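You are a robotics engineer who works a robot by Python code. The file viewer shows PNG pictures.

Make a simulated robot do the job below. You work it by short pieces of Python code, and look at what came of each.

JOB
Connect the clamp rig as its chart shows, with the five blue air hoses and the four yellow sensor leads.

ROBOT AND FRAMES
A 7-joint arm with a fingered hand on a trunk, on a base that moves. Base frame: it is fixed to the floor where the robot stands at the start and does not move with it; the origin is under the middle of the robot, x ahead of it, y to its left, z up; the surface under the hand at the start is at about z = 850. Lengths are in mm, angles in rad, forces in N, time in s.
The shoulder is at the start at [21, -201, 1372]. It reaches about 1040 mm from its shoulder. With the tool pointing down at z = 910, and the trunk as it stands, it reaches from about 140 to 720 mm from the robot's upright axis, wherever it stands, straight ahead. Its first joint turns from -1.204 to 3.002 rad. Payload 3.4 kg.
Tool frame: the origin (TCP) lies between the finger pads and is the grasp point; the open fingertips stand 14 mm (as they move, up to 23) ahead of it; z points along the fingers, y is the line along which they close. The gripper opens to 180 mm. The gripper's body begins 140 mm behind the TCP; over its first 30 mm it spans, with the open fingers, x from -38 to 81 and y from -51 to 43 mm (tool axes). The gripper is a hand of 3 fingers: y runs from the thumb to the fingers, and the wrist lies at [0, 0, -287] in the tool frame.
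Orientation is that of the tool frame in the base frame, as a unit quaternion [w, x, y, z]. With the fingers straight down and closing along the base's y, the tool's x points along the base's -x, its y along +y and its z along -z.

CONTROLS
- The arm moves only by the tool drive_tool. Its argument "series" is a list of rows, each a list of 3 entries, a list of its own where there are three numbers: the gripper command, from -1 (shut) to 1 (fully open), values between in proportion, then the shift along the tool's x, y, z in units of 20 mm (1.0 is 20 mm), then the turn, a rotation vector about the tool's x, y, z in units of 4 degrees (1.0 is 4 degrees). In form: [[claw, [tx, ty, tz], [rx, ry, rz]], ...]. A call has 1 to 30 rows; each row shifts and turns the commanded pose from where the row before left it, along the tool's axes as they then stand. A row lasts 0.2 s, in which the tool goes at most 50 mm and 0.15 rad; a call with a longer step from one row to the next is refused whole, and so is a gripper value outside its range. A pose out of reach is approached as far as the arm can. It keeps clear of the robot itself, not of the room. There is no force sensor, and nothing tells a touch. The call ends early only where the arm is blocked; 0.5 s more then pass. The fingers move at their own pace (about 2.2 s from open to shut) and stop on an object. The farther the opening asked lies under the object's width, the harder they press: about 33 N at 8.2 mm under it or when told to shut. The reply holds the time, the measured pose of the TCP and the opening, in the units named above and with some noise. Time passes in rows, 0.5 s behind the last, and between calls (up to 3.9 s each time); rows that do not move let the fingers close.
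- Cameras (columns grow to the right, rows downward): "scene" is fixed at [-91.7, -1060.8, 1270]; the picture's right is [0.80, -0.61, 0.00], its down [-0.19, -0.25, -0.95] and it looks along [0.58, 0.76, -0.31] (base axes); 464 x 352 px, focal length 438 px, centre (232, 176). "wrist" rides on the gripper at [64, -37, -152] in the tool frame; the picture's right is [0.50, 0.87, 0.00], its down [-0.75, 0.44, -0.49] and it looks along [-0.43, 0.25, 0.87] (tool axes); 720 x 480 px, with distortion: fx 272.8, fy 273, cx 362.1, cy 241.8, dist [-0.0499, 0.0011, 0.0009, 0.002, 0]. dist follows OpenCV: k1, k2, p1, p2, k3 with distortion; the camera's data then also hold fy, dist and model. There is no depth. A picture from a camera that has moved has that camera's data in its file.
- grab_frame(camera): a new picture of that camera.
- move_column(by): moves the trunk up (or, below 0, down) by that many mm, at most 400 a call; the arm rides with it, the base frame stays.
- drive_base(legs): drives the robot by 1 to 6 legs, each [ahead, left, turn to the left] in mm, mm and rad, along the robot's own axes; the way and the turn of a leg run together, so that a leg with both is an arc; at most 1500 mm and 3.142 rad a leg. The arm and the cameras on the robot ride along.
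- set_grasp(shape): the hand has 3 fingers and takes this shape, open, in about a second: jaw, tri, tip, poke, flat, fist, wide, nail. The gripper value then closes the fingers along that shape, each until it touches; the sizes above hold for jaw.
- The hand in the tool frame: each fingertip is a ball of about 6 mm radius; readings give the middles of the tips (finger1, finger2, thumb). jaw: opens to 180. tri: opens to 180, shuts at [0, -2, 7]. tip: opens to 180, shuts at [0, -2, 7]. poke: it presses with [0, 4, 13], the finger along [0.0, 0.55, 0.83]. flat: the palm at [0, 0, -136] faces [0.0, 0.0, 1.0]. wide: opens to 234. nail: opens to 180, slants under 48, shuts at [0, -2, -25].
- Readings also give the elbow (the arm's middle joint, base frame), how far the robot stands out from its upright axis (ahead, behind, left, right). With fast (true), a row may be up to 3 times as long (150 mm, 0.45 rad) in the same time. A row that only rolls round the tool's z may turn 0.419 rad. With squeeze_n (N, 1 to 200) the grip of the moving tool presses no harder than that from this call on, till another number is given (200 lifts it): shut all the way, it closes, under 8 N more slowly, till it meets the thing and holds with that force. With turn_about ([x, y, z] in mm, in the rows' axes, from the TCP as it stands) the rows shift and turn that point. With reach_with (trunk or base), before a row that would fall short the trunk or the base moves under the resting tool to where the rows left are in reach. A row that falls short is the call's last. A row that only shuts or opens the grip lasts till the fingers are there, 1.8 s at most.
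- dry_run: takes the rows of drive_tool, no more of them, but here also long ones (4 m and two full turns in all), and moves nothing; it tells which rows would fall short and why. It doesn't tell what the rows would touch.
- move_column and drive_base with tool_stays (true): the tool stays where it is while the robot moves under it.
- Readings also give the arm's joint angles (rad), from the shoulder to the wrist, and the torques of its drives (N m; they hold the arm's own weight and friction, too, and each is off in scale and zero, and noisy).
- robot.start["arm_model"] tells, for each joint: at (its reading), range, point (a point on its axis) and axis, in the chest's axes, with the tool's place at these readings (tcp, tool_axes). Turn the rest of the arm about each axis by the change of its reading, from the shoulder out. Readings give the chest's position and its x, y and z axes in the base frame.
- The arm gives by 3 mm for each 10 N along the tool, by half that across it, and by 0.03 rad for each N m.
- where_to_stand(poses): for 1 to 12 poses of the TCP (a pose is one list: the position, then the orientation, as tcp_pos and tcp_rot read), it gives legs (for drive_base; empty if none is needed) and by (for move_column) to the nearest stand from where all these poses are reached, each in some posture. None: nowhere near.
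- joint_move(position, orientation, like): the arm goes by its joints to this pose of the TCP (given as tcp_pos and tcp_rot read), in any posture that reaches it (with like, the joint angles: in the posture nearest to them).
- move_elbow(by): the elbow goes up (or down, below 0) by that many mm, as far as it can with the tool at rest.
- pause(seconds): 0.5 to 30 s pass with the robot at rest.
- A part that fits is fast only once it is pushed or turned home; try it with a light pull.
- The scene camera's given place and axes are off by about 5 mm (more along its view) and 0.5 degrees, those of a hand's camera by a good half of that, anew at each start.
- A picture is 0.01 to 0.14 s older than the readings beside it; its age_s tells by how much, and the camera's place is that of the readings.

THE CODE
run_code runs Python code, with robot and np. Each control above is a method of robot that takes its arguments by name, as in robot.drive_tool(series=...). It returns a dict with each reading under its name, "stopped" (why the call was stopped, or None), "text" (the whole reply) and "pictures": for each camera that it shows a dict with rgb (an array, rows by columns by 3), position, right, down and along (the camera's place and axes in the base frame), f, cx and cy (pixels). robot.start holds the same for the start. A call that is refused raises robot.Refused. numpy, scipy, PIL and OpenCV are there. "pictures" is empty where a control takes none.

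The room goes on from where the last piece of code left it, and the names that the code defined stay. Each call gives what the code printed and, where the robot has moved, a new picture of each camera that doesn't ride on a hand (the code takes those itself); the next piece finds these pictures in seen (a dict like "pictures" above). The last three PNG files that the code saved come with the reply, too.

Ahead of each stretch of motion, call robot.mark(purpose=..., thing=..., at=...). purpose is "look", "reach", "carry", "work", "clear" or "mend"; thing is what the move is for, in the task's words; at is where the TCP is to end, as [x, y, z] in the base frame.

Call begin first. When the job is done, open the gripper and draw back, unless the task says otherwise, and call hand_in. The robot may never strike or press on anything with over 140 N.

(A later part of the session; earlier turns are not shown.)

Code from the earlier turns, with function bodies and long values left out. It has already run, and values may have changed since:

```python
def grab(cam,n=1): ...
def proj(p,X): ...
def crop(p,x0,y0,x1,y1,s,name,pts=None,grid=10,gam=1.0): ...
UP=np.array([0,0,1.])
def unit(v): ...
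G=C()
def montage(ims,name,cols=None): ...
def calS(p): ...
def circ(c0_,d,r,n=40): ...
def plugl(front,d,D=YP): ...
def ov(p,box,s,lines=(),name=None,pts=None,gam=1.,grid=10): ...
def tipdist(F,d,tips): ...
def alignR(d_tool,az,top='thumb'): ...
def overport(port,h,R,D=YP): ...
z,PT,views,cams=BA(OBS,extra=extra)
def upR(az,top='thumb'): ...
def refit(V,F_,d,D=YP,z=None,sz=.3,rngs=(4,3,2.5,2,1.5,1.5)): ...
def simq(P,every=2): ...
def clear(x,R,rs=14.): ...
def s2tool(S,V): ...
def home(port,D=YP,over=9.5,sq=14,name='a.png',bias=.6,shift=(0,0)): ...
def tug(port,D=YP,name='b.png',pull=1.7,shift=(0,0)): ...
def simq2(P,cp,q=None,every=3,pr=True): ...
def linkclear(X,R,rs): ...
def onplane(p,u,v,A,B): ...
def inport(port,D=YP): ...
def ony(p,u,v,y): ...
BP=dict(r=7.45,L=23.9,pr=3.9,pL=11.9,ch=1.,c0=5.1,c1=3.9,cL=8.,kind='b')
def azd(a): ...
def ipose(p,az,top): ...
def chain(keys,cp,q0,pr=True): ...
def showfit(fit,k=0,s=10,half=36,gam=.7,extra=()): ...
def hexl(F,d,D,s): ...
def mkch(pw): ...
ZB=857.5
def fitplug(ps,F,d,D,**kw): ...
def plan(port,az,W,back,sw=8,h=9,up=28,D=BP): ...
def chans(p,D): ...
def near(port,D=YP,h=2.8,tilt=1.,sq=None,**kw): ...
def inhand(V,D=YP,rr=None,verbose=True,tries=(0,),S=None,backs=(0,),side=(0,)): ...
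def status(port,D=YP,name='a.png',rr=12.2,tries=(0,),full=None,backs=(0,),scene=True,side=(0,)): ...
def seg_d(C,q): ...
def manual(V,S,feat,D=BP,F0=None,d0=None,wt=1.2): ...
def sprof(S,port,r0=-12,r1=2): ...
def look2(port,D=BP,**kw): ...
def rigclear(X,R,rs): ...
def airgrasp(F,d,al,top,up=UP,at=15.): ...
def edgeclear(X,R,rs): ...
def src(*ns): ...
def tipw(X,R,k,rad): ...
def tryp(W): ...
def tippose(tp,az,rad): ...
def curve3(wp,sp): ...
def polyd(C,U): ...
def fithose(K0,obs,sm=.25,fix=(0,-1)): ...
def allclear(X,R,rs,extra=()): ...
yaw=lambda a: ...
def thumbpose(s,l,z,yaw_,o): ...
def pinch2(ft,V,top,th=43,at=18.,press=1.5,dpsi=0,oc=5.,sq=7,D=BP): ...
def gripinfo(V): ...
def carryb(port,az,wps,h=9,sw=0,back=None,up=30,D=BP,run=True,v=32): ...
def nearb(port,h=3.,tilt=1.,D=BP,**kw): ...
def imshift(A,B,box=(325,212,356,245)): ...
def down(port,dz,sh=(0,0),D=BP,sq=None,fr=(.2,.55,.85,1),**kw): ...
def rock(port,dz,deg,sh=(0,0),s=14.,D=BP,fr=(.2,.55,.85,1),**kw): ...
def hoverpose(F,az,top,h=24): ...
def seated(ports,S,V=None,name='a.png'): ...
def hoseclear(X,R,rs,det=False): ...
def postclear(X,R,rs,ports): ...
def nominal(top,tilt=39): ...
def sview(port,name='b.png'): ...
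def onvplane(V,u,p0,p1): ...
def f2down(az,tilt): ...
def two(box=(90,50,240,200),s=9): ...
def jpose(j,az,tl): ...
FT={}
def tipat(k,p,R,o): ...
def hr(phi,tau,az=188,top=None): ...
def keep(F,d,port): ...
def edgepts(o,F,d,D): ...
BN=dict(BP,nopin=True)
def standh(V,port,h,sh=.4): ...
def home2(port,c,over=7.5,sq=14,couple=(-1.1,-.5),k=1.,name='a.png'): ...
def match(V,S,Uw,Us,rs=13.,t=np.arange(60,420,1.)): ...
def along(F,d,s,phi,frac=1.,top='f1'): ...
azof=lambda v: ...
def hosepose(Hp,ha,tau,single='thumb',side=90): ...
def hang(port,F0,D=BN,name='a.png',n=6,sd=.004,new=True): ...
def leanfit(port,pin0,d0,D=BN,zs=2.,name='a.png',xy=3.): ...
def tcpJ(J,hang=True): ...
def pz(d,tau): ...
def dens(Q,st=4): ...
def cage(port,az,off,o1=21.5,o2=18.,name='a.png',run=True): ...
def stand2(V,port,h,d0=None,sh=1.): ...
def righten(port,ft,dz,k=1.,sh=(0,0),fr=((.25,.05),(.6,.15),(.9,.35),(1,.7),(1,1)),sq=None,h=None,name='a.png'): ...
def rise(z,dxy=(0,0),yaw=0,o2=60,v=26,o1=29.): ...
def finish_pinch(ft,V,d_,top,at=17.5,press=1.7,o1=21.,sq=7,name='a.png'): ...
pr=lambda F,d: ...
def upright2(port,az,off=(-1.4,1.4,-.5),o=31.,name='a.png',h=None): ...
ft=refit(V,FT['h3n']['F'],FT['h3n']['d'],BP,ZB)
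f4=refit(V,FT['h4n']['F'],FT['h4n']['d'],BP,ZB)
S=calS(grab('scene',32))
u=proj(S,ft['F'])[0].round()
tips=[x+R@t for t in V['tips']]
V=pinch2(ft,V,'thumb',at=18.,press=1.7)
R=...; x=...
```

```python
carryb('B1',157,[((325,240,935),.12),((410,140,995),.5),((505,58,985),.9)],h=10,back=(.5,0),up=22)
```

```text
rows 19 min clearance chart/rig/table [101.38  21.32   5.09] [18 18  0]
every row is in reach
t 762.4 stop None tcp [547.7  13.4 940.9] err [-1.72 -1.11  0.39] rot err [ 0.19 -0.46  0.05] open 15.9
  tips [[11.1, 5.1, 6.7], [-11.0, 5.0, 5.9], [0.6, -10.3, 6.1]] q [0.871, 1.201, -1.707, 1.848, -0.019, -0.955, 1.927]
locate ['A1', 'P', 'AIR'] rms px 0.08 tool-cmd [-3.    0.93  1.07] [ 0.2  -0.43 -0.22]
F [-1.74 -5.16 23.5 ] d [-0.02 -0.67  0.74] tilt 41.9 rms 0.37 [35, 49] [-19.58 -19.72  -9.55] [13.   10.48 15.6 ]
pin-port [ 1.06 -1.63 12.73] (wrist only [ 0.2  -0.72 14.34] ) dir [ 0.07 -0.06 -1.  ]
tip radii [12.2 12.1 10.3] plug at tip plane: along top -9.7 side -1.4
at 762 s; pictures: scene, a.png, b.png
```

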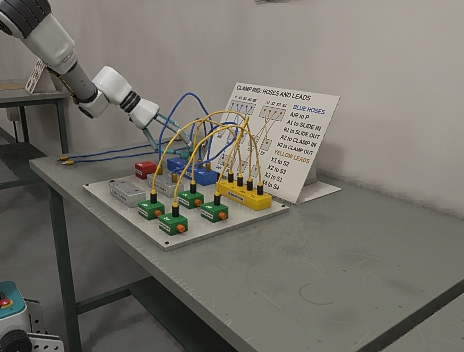

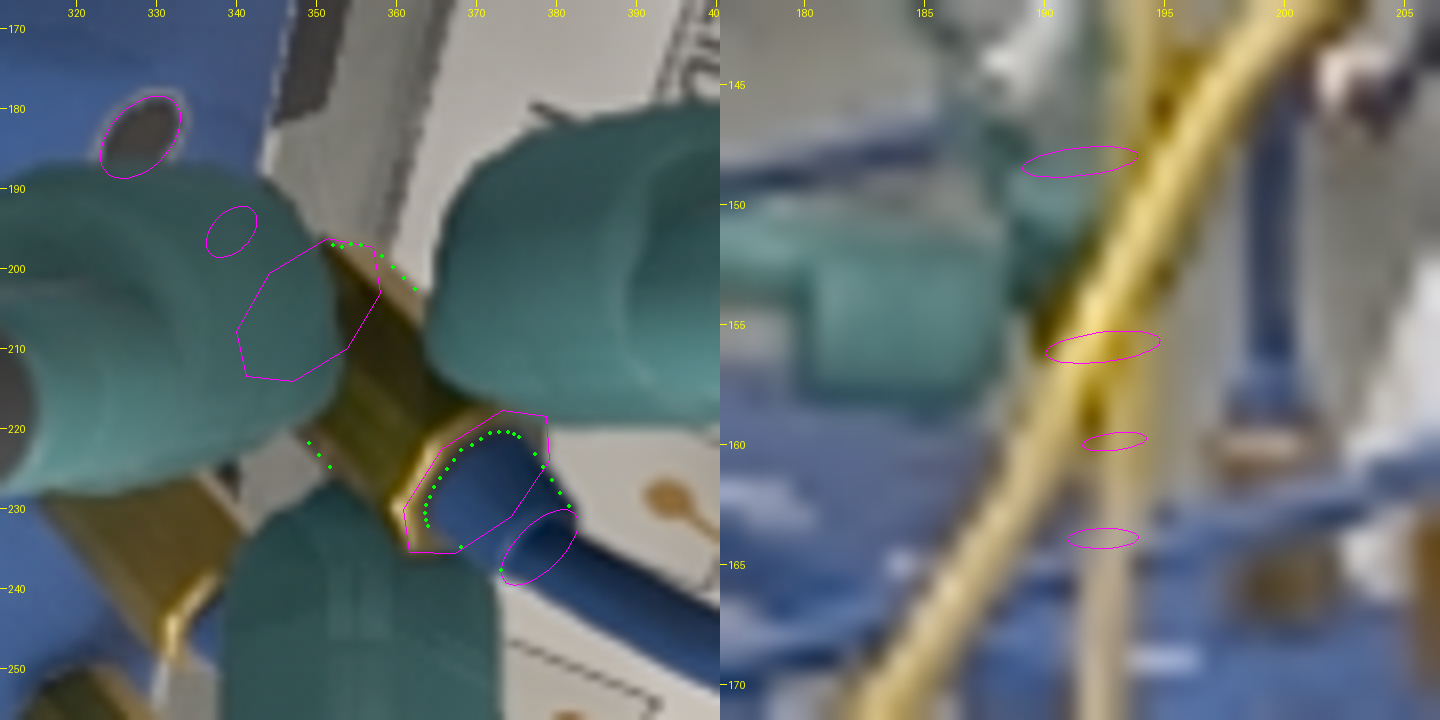

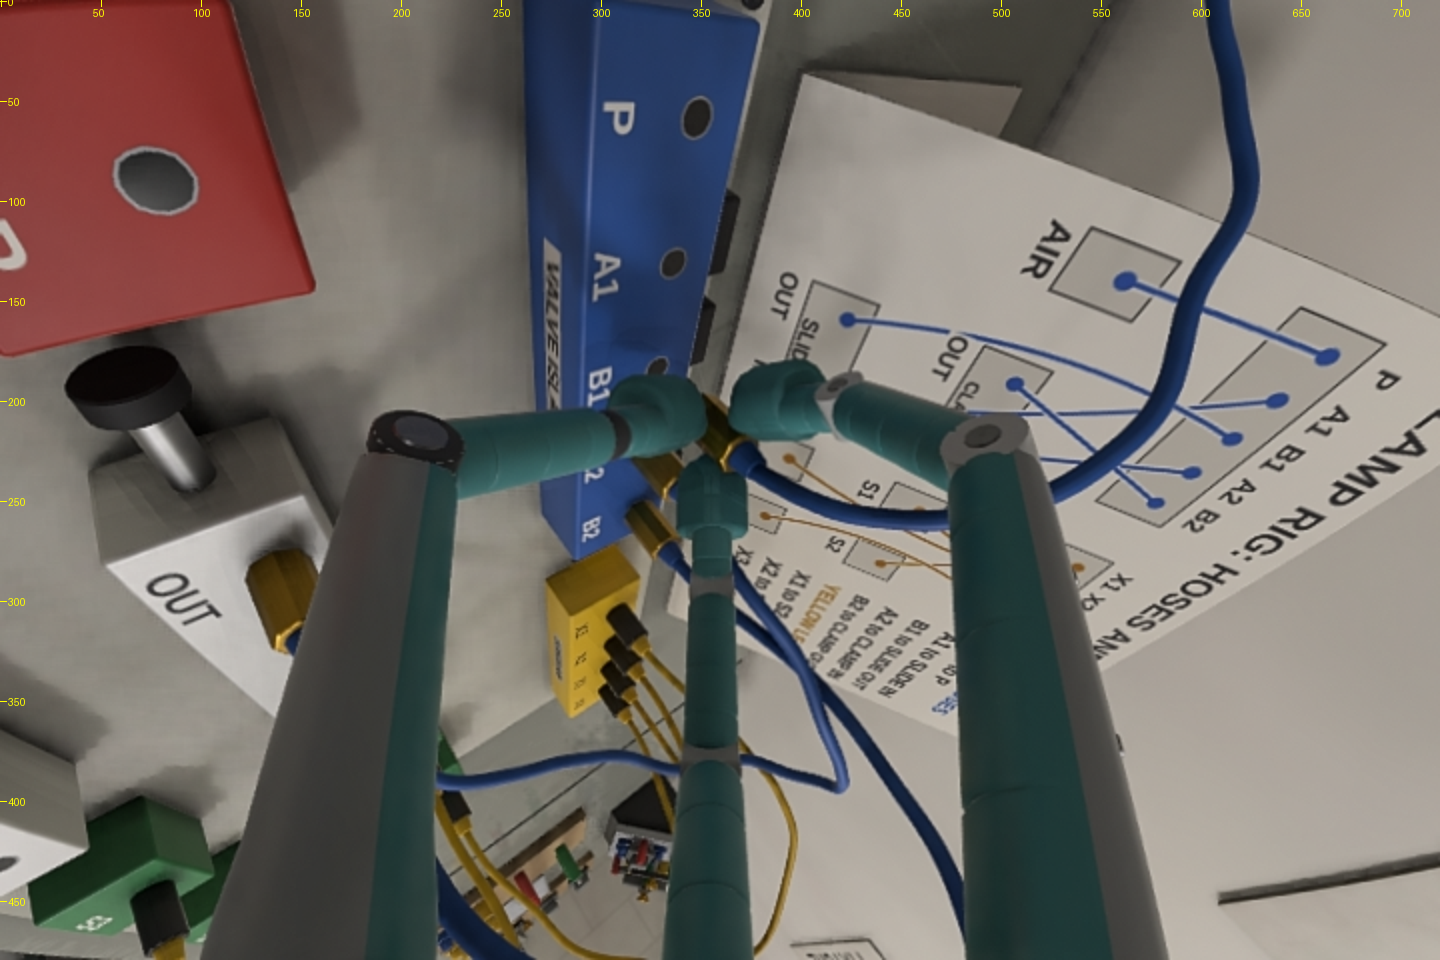

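```python
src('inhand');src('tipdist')
F0,d0=G.F.copy(),G.d.copy()
for i in range(2):
    V,ft,pin=status('B1',BP,scene=False,tries=(0,-6,6),side=(0,-6,6));gripinfo(V)
sview('B1')
```

```text
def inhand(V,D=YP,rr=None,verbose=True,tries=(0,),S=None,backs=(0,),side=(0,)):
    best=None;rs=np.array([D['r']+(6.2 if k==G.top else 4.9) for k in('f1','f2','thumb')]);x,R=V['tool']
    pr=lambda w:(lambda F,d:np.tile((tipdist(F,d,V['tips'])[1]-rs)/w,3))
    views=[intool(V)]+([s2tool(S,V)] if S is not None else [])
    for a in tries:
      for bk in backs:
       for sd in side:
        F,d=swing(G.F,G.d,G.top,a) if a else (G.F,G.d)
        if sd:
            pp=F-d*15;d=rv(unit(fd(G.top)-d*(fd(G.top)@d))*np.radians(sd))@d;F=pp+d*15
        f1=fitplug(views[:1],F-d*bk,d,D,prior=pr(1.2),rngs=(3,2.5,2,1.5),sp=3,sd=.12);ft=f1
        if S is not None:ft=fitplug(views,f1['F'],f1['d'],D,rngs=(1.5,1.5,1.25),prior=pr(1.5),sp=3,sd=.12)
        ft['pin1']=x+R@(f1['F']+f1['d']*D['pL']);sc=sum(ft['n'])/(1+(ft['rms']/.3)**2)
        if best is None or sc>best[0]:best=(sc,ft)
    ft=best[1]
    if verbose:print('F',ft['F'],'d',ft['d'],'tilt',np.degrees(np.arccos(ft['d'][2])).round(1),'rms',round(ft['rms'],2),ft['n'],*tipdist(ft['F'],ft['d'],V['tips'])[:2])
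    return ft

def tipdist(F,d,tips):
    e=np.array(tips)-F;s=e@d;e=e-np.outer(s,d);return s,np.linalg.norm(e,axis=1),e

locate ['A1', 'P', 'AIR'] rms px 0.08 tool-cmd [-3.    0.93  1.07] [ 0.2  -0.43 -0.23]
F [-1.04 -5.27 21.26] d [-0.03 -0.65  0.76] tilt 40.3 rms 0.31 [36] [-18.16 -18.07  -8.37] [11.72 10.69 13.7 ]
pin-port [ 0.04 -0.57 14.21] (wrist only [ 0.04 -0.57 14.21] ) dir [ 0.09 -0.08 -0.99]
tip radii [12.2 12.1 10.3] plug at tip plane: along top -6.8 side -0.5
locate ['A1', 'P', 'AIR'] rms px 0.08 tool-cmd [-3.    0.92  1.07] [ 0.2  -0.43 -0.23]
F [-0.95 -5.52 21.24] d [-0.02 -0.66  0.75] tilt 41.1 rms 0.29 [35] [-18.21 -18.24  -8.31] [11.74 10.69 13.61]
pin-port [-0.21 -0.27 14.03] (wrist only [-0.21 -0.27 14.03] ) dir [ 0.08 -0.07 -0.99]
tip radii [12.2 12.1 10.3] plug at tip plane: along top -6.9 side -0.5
at 762 s; pictures: a.png, b.png
```

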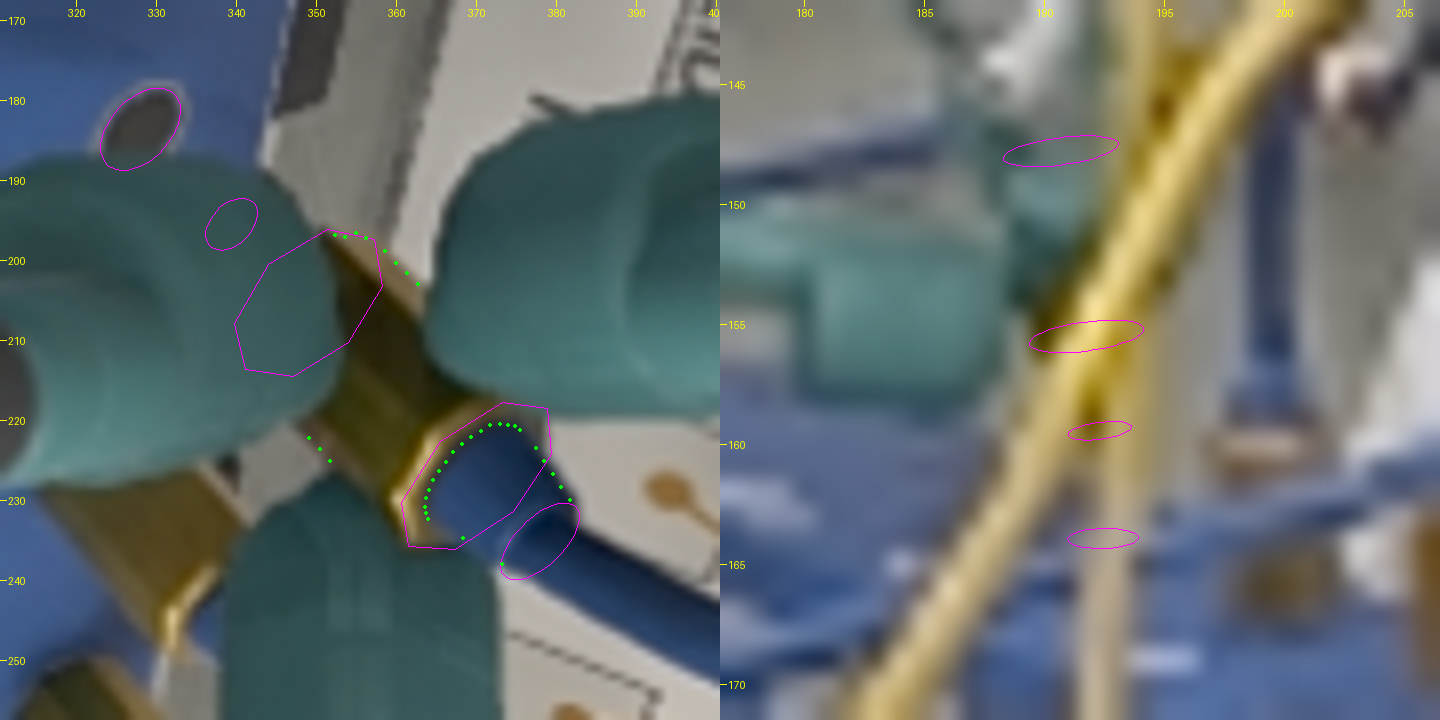

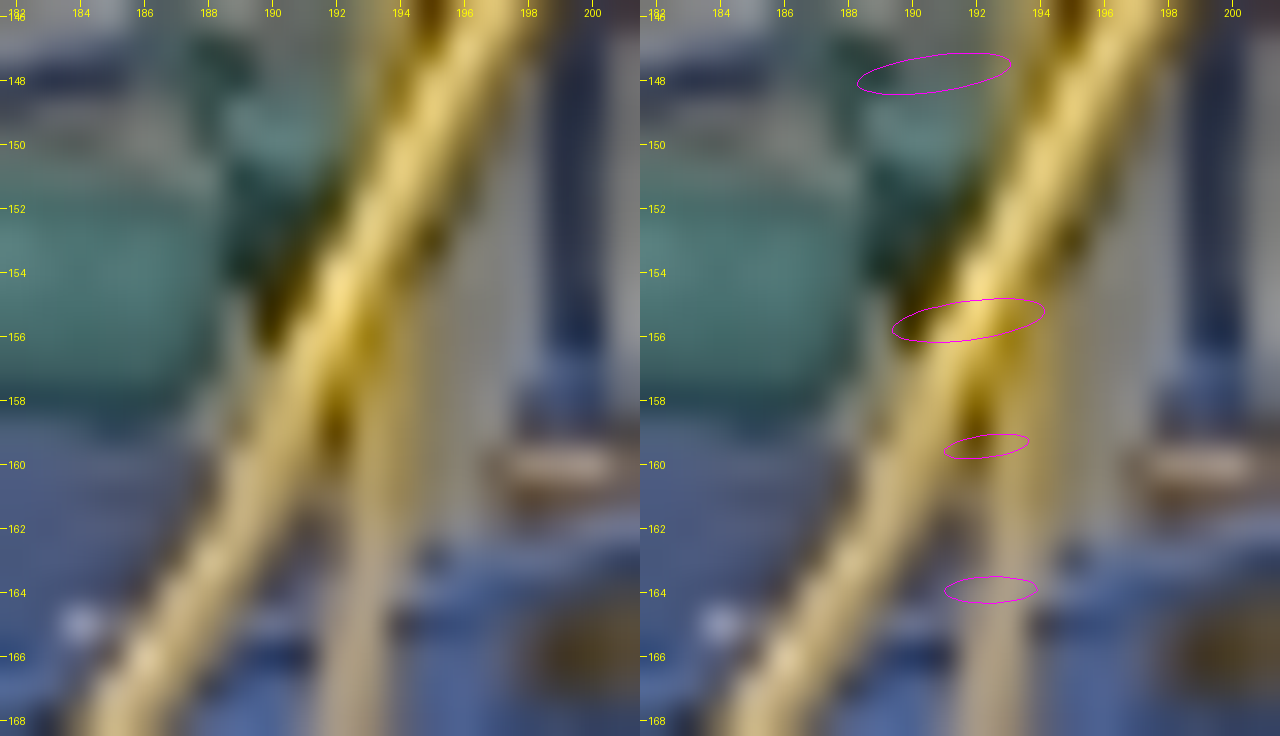

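```python
nearb('B1',3.,1.,scene=False,side=(0,-5,5));sview('B1')
```

```text
t 763.4 stop None tcp [550.8  12.4 931.2] err [-1.46 -0.3   0.51] rot err [ 0.3  -0.85 -0.12] open 15.6
  tips [[10.9, 6.0, 7.2], [-11.0, 5.0, 5.9], [0.6, -10.3, 6.1]] q [0.911, 1.201, -1.702, 1.831, 0.147, -0.888, 1.833]
locate ['A1', 'P', 'AIR'] rms px 0.08 tool-cmd [-2.29  1.97  1.43] [ 0.27 -0.68 -0.3 ]
F [-0.92 -5.54 21.05] d [-0.03 -0.66  0.75] tilt 41.2 rms 0.28 [33] [-18.33 -18.06  -8.14] [11.34 10.77 13.49]
pin-port [0.68 1.13 3.53] (wrist only [0.68 1.13 3.53] ) dir [ 0. -0. -1.]
tip radii [12.4 12.1 10.3] plug at tip plane: along top -6.8 side -0.4
at 763 s; pictures: scene, a.png, b.png
```

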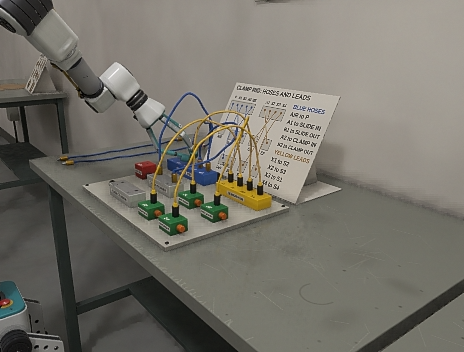

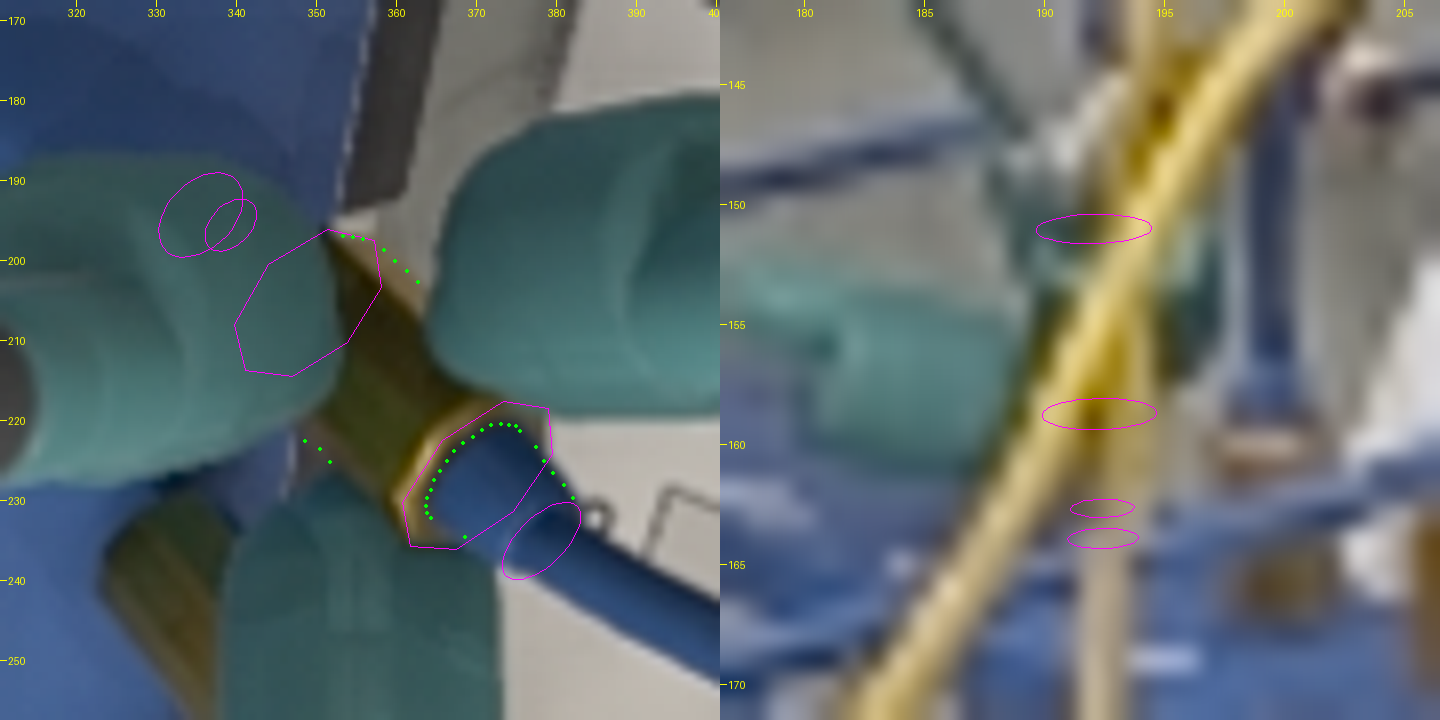

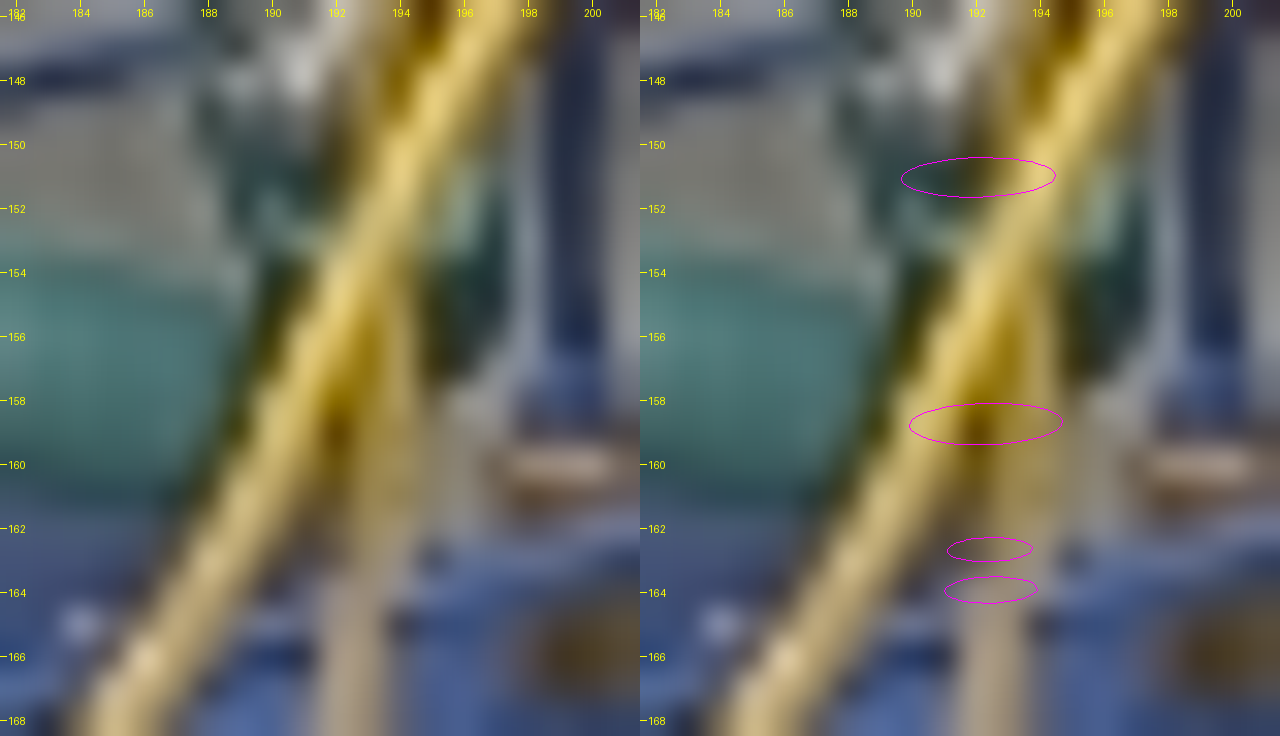

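```python
down('B1',5.6,sh=(-.8,-1.1),D=BN,scene=False)
```

```text
t 764.7 stop None tcp [549.4  12.8 926.2] err [-2.06  1.2   1.11] rot err [ 0.3  -0.85 -0.12] open 15.7
  tips [[10.6, 6.0, 6.3], [-10.7, 6.5, 5.5], [0.6, -10.3, 6.1]] q [0.901, 1.196, -1.7, 1.82, 0.134, -0.88, 1.841]
locate ['A1', 'P', 'AIR'] rms px 0.12 tool-cmd [-2.63  2.69  1.67] [ 0.22 -0.75 -0.26]
F [-0.89 -6.03 21.48] d [-0.   -0.7   0.72] tilt 44.1 rms 0.25 [38] [-19.32 -20.16  -8.08] [11.58 10.11 13.84]
pin-port [-0.92  1.32 -2.46] (wrist only [-0.92  1.32 -2.46] ) dir [-0.03  0.04 -1.  ]
tip radii [12.2 12.5 10.3] plug at tip plane: along top -8.0 side -0.8
deflection change [-0.3  0.7  0.2] plug shift px [2.6 1.8]
at 765 s; pictures: scene, a.png, b.png
```

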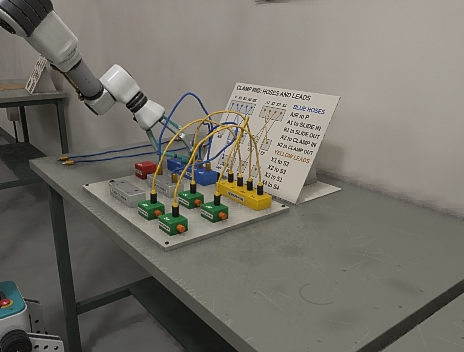

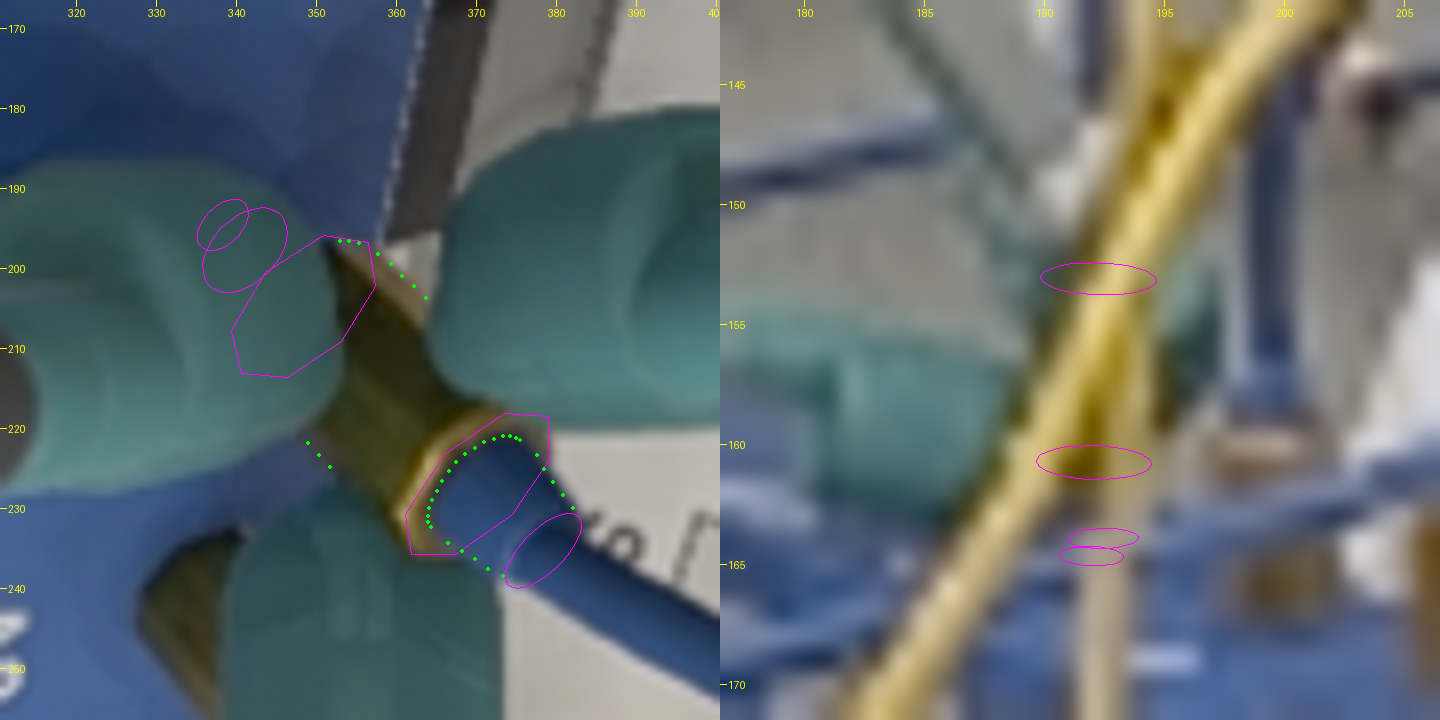

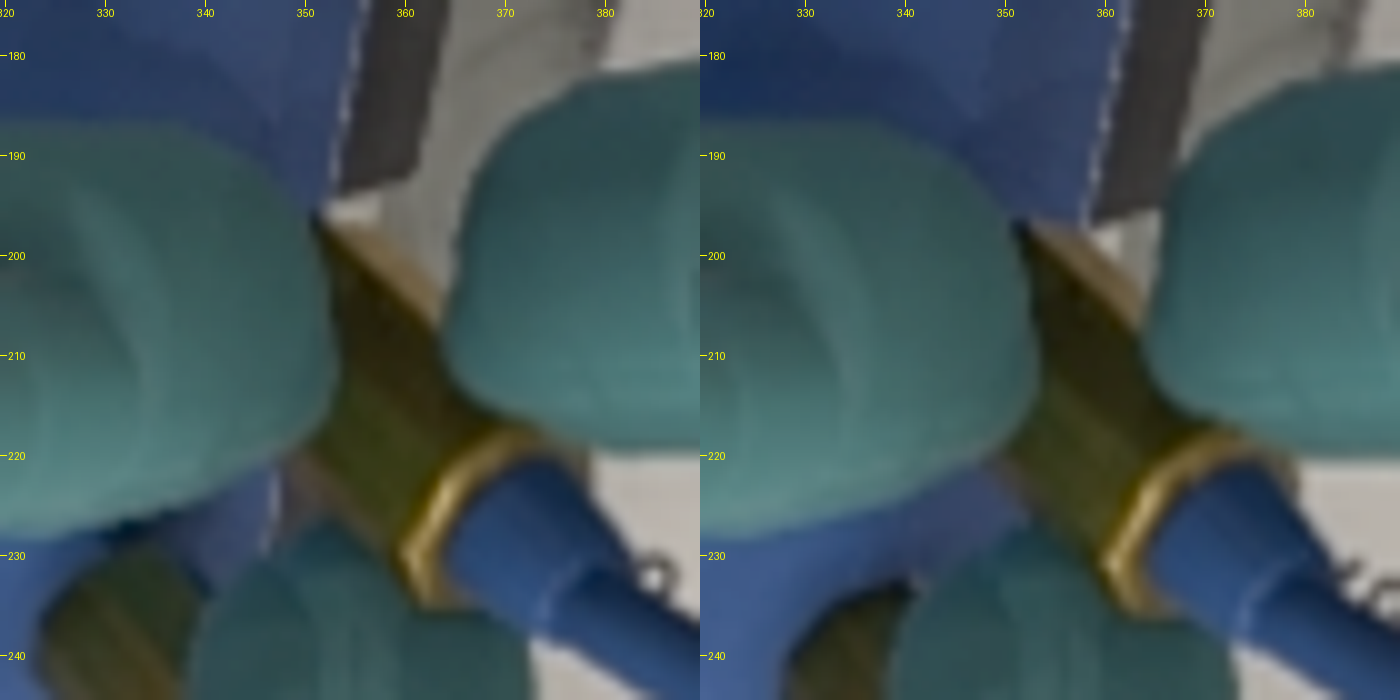

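```python
inport('B1',BN)
rock('B1',1.9,2.5,sh=(0.2,-.4),D=BN,scene=False);inport('B1',BN);gripinfo(G.V)
```

```text
in port: pin [ 0.03  0.32 -3.45] dir [-0.04  0.04 -1.  ] [38] 0.23 (array([-20.18, -21.09,  -8.93]), array([12.54,  9.9 , 15.33]))
t 766.0 stop None tcp [550.1  11.3 923. ] err [-1.85  0.22 -0.69] rot err [ 0.36 -0.73 -0.02] open 17.9
  tips [[11.5, 5.4, 5.9], [-11.2, 4.3, 6.8], [0.1, -7.7, 4.1]] q [0.929, 1.196, -1.702, 1.819, 0.223, -0.871, 1.78]
locate ['A1', 'P', 'AIR'] rms px 0.12 tool-cmd [-2.28  2.73  2.29] [ 0.36 -0.71 -0.26]
F [-0.84 -5.49 21.65] d [-0.01 -0.66  0.75] tilt 41.1 rms 0.21 [33] [-19.18 -17.5  -11.79] [12.29 10.85 13.23]
pin-port [-0.37  0.94 -3.44] (wrist only [-0.37  0.94 -3.44] ) dir [-0.03  0.03 -1.  ]
tip radii [12.7 12.   7.7] plug at tip plane: along top -7.3 side -0.6
deflection change [0.3 0.  0.6] plug shift px [0.8 2.1]
in port: pin [ 0.08  0.39 -3.96] dir [-0.03  0.03 -1.  ] [32] 0.2 (array([-19.68, -17.97, -12.26]), array([12.72, 10.73, 13.93]))
tip radii [12.7 12.   7.7] plug at tip plane: along top -8.2 side -0.9
at 766 s; pictures: scene, a.png, b.png
```

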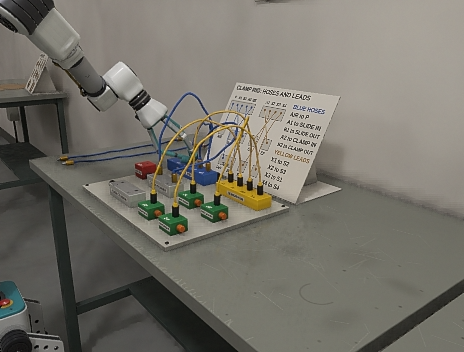

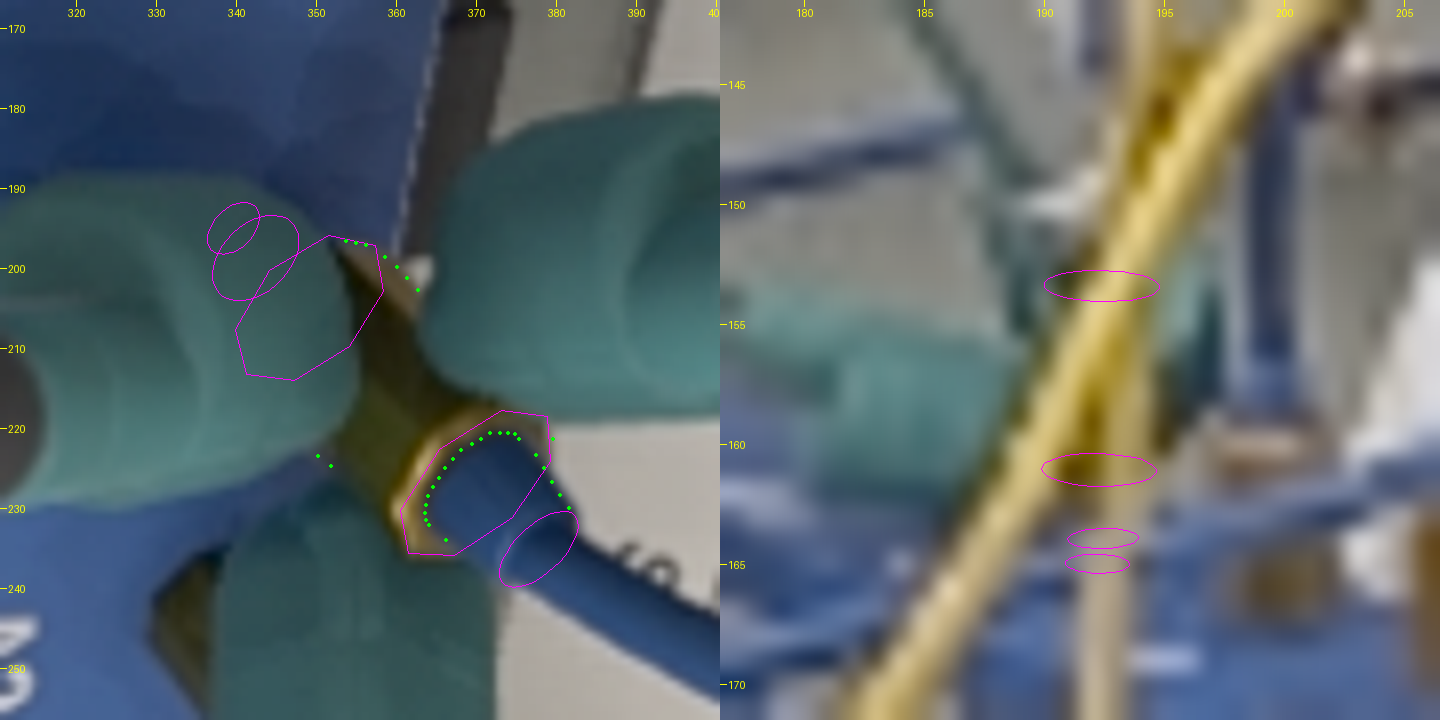

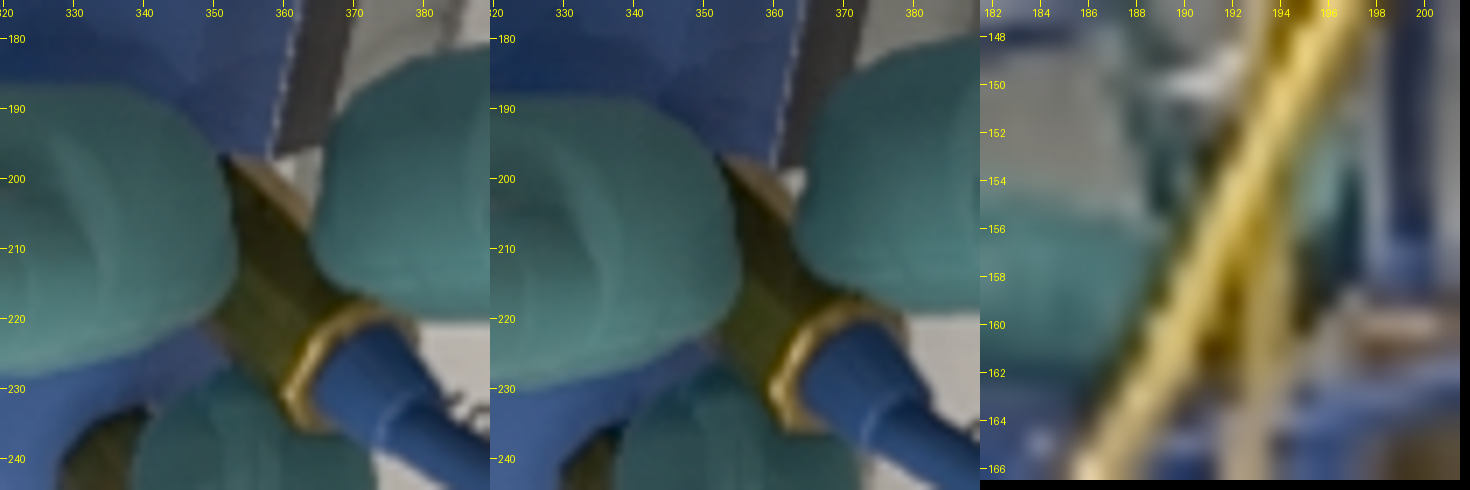

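```python
rock('B1',1.6,2.,sh=(0.2,-.5),D=BN,scene=False);inport('B1',BN);gripinfo(G.V)
```

```text
t 767.5 stop None tcp [551.2  11.1 924.8] err [-1.18  0.61  2.35] rot err [ 0.22 -0.8  -0.2 ] open 17.0
  tips [[11.5, 5.4, 5.9], [-11.2, 4.3, 6.8], [0.0, -7.8, 4.4]] q [0.951, 1.192, -1.703, 1.813, 0.298, -0.869, 1.728]
locate ['A1', 'P', 'AIR'] rms px 0.12 tool-cmd [-1.67  2.5   2.52] [ 0.26 -0.67 -0.29]
F [-0.61 -5.09 21.5 ] d [-0.01 -0.67  0.74] tilt 42.0 rms 0.22 [32] [-18.73 -17.1  -10.89] [12.22 11.13 13.47]
pin-port [-0.27  0.71 -4.35] (wrist only [-0.27  0.71 -4.35] ) dir [-0.08  0.05 -1.  ]
tip radii [12.7 12.   7.8] plug at tip plane: along top -8.0 side -0.4
deflection change [ 0.6 -0.2  0.2] plug shift px [0.7 0.4]
in port: pin [-0.2   0.41 -4.84] dir [-0.09  0.06 -0.99] [32] 0.22 (array([-19.14, -17.54, -11.2 ]), array([12.64, 11.02, 13.98]))
tip radii [12.7 12.   7.8] plug at tip plane: along top -8.8 side -0.7
at 767 s; pictures: scene, a.png, b.png
```

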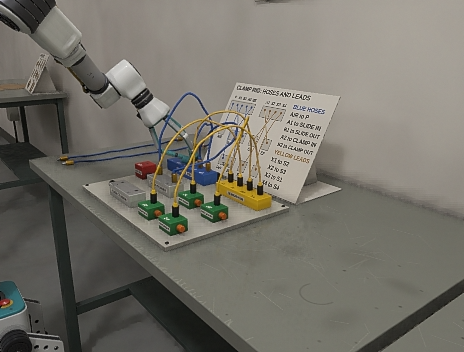

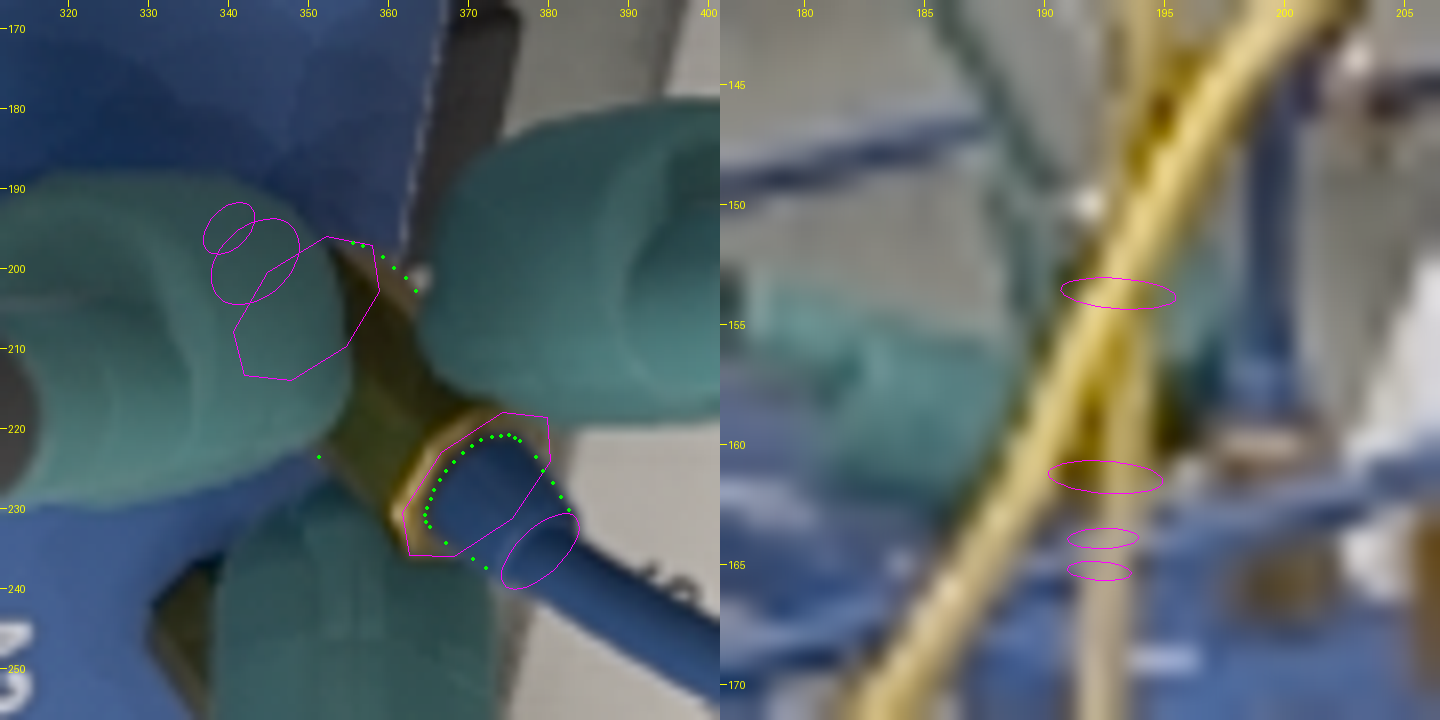

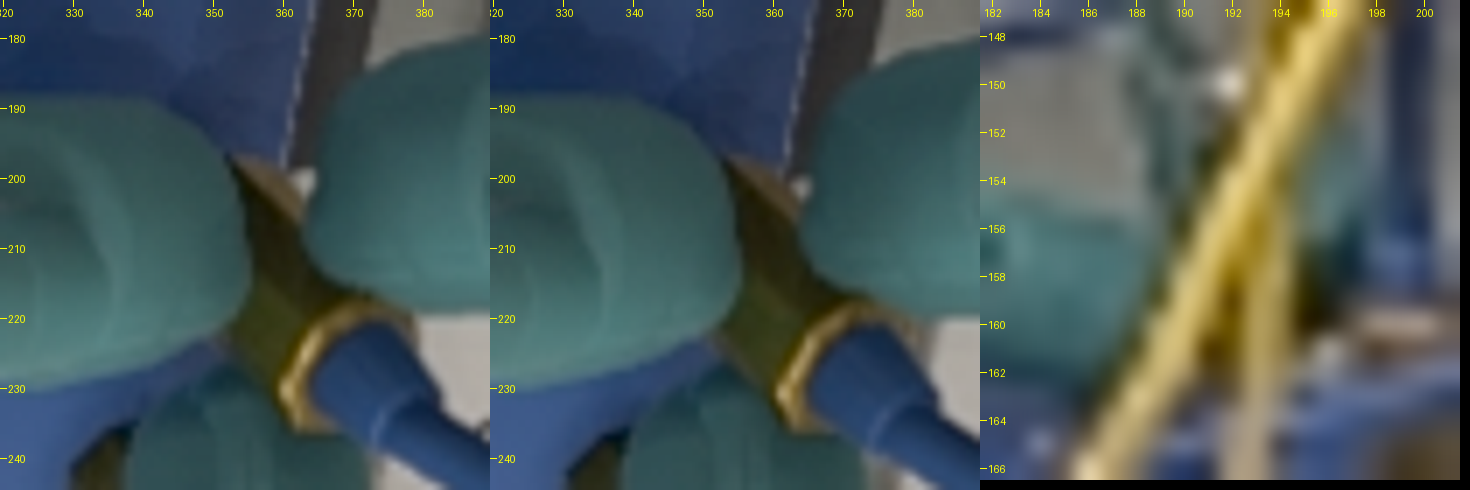

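```python
V=G.V;S=calS(grab('scene',32))
crop(V,0,0,720,480,2,'a.png',grid=50,gam=.8);crop(S,130,90,230,180,12,'b.png',grid=10,gam=.8)
```

```text
at 767 s; pictures: a.png, b.png
```

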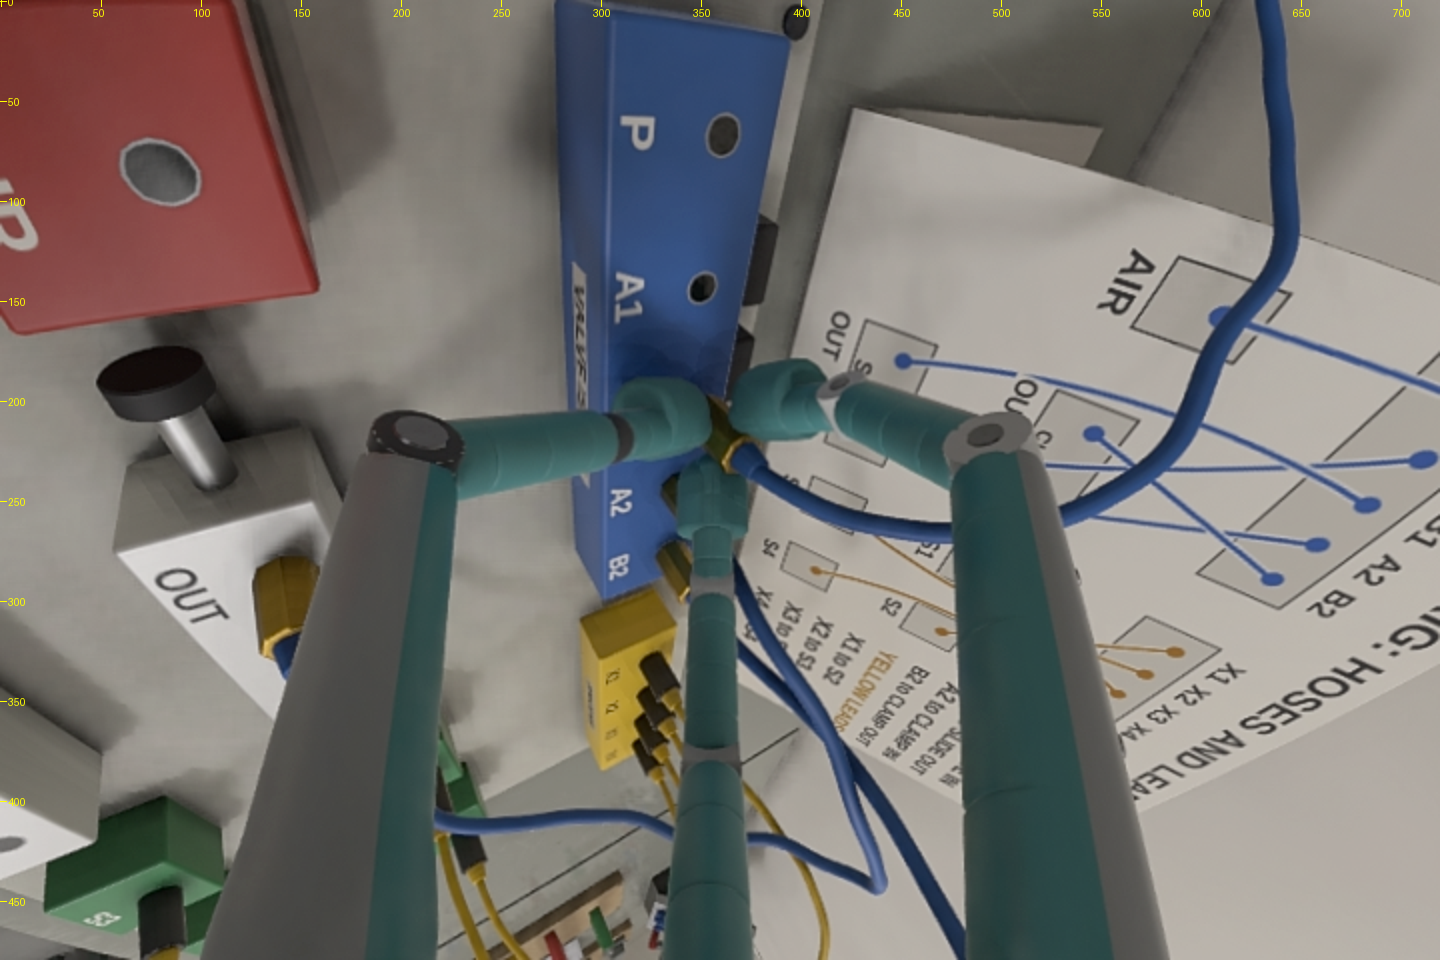

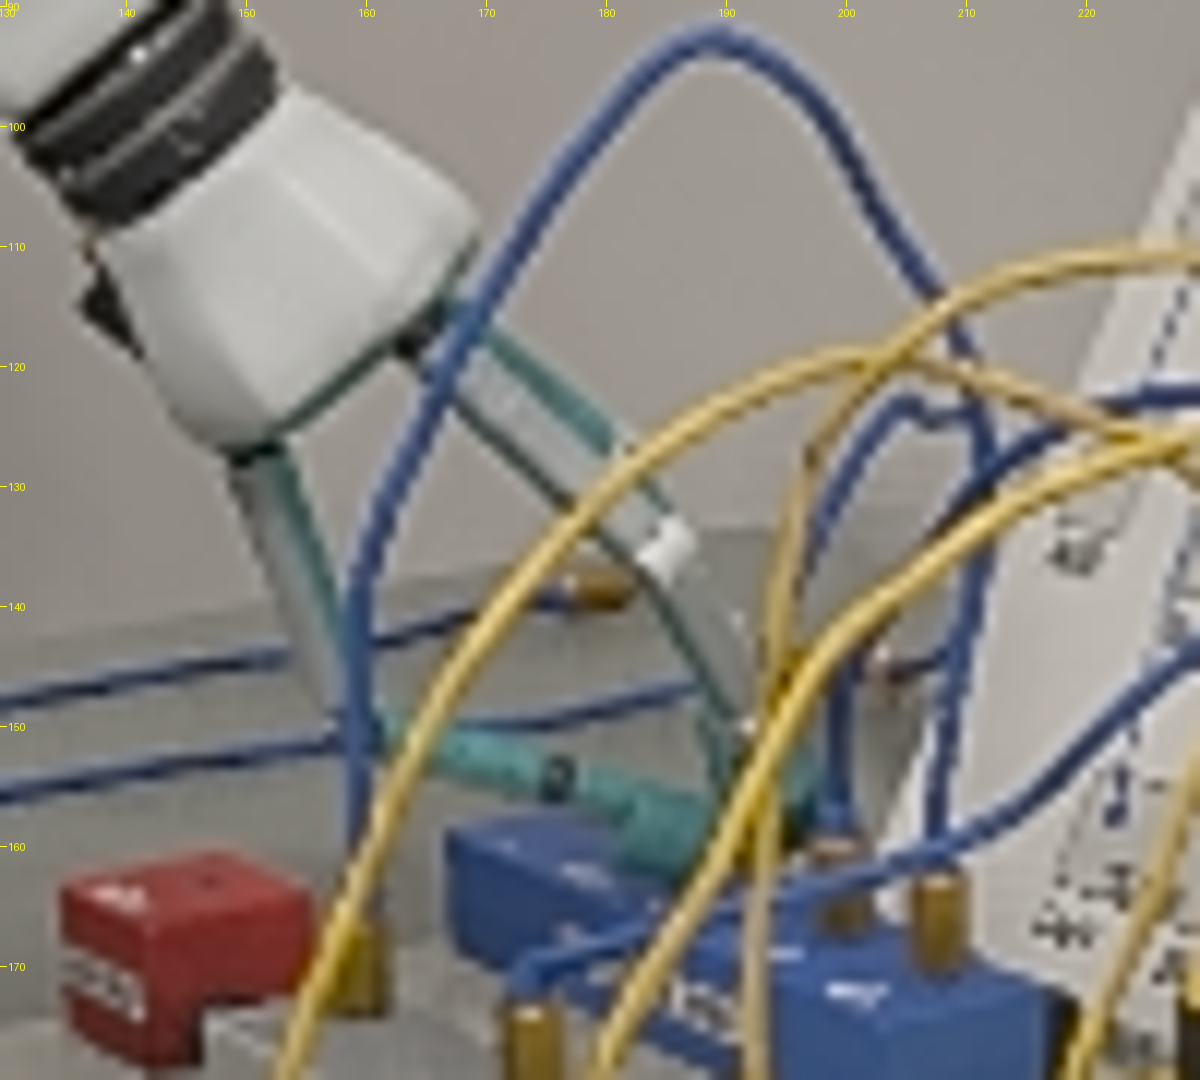

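```python
robot.mark(purpose='work',thing=G.thing+' into B1',at=(PT['B1']+UP*22).tolist())
ft,c=upright2('B1',198)
```

```text
rows 10 min clearance chart/rig/table [80.01  1.99 48.49] [9 0 0]
every row is in reach
t 770.9 stop None tcp [558.    7.2 928.2] err [-1.49 -0.62 -0.56] rot err [ 0.36 -0.99 -0.02] open 29.3
  tips [[19.4, 11.0, 7.3], [-19.4, 12.4, 7.9], [-0.3, -20.8, 7.5]] q [1.34, 0.955, -1.792, 1.368, 1.511, -1.141, 0.136]
locate ['A1', 'P'] rms px 0.03 tool-cmd [-1.55  1.92  0.38] [ 0.27 -0.79 -0.11]
F [1.41 0.53 7.77] d [-0.14 -0.03 -0.99] [61] 0.23 | at tip plane: from port [3.96 1.1 ] from hand axis [4.01 0.55] tips [22.3 23.  20.8]
at 771 s; pictures: scene, a.png
```

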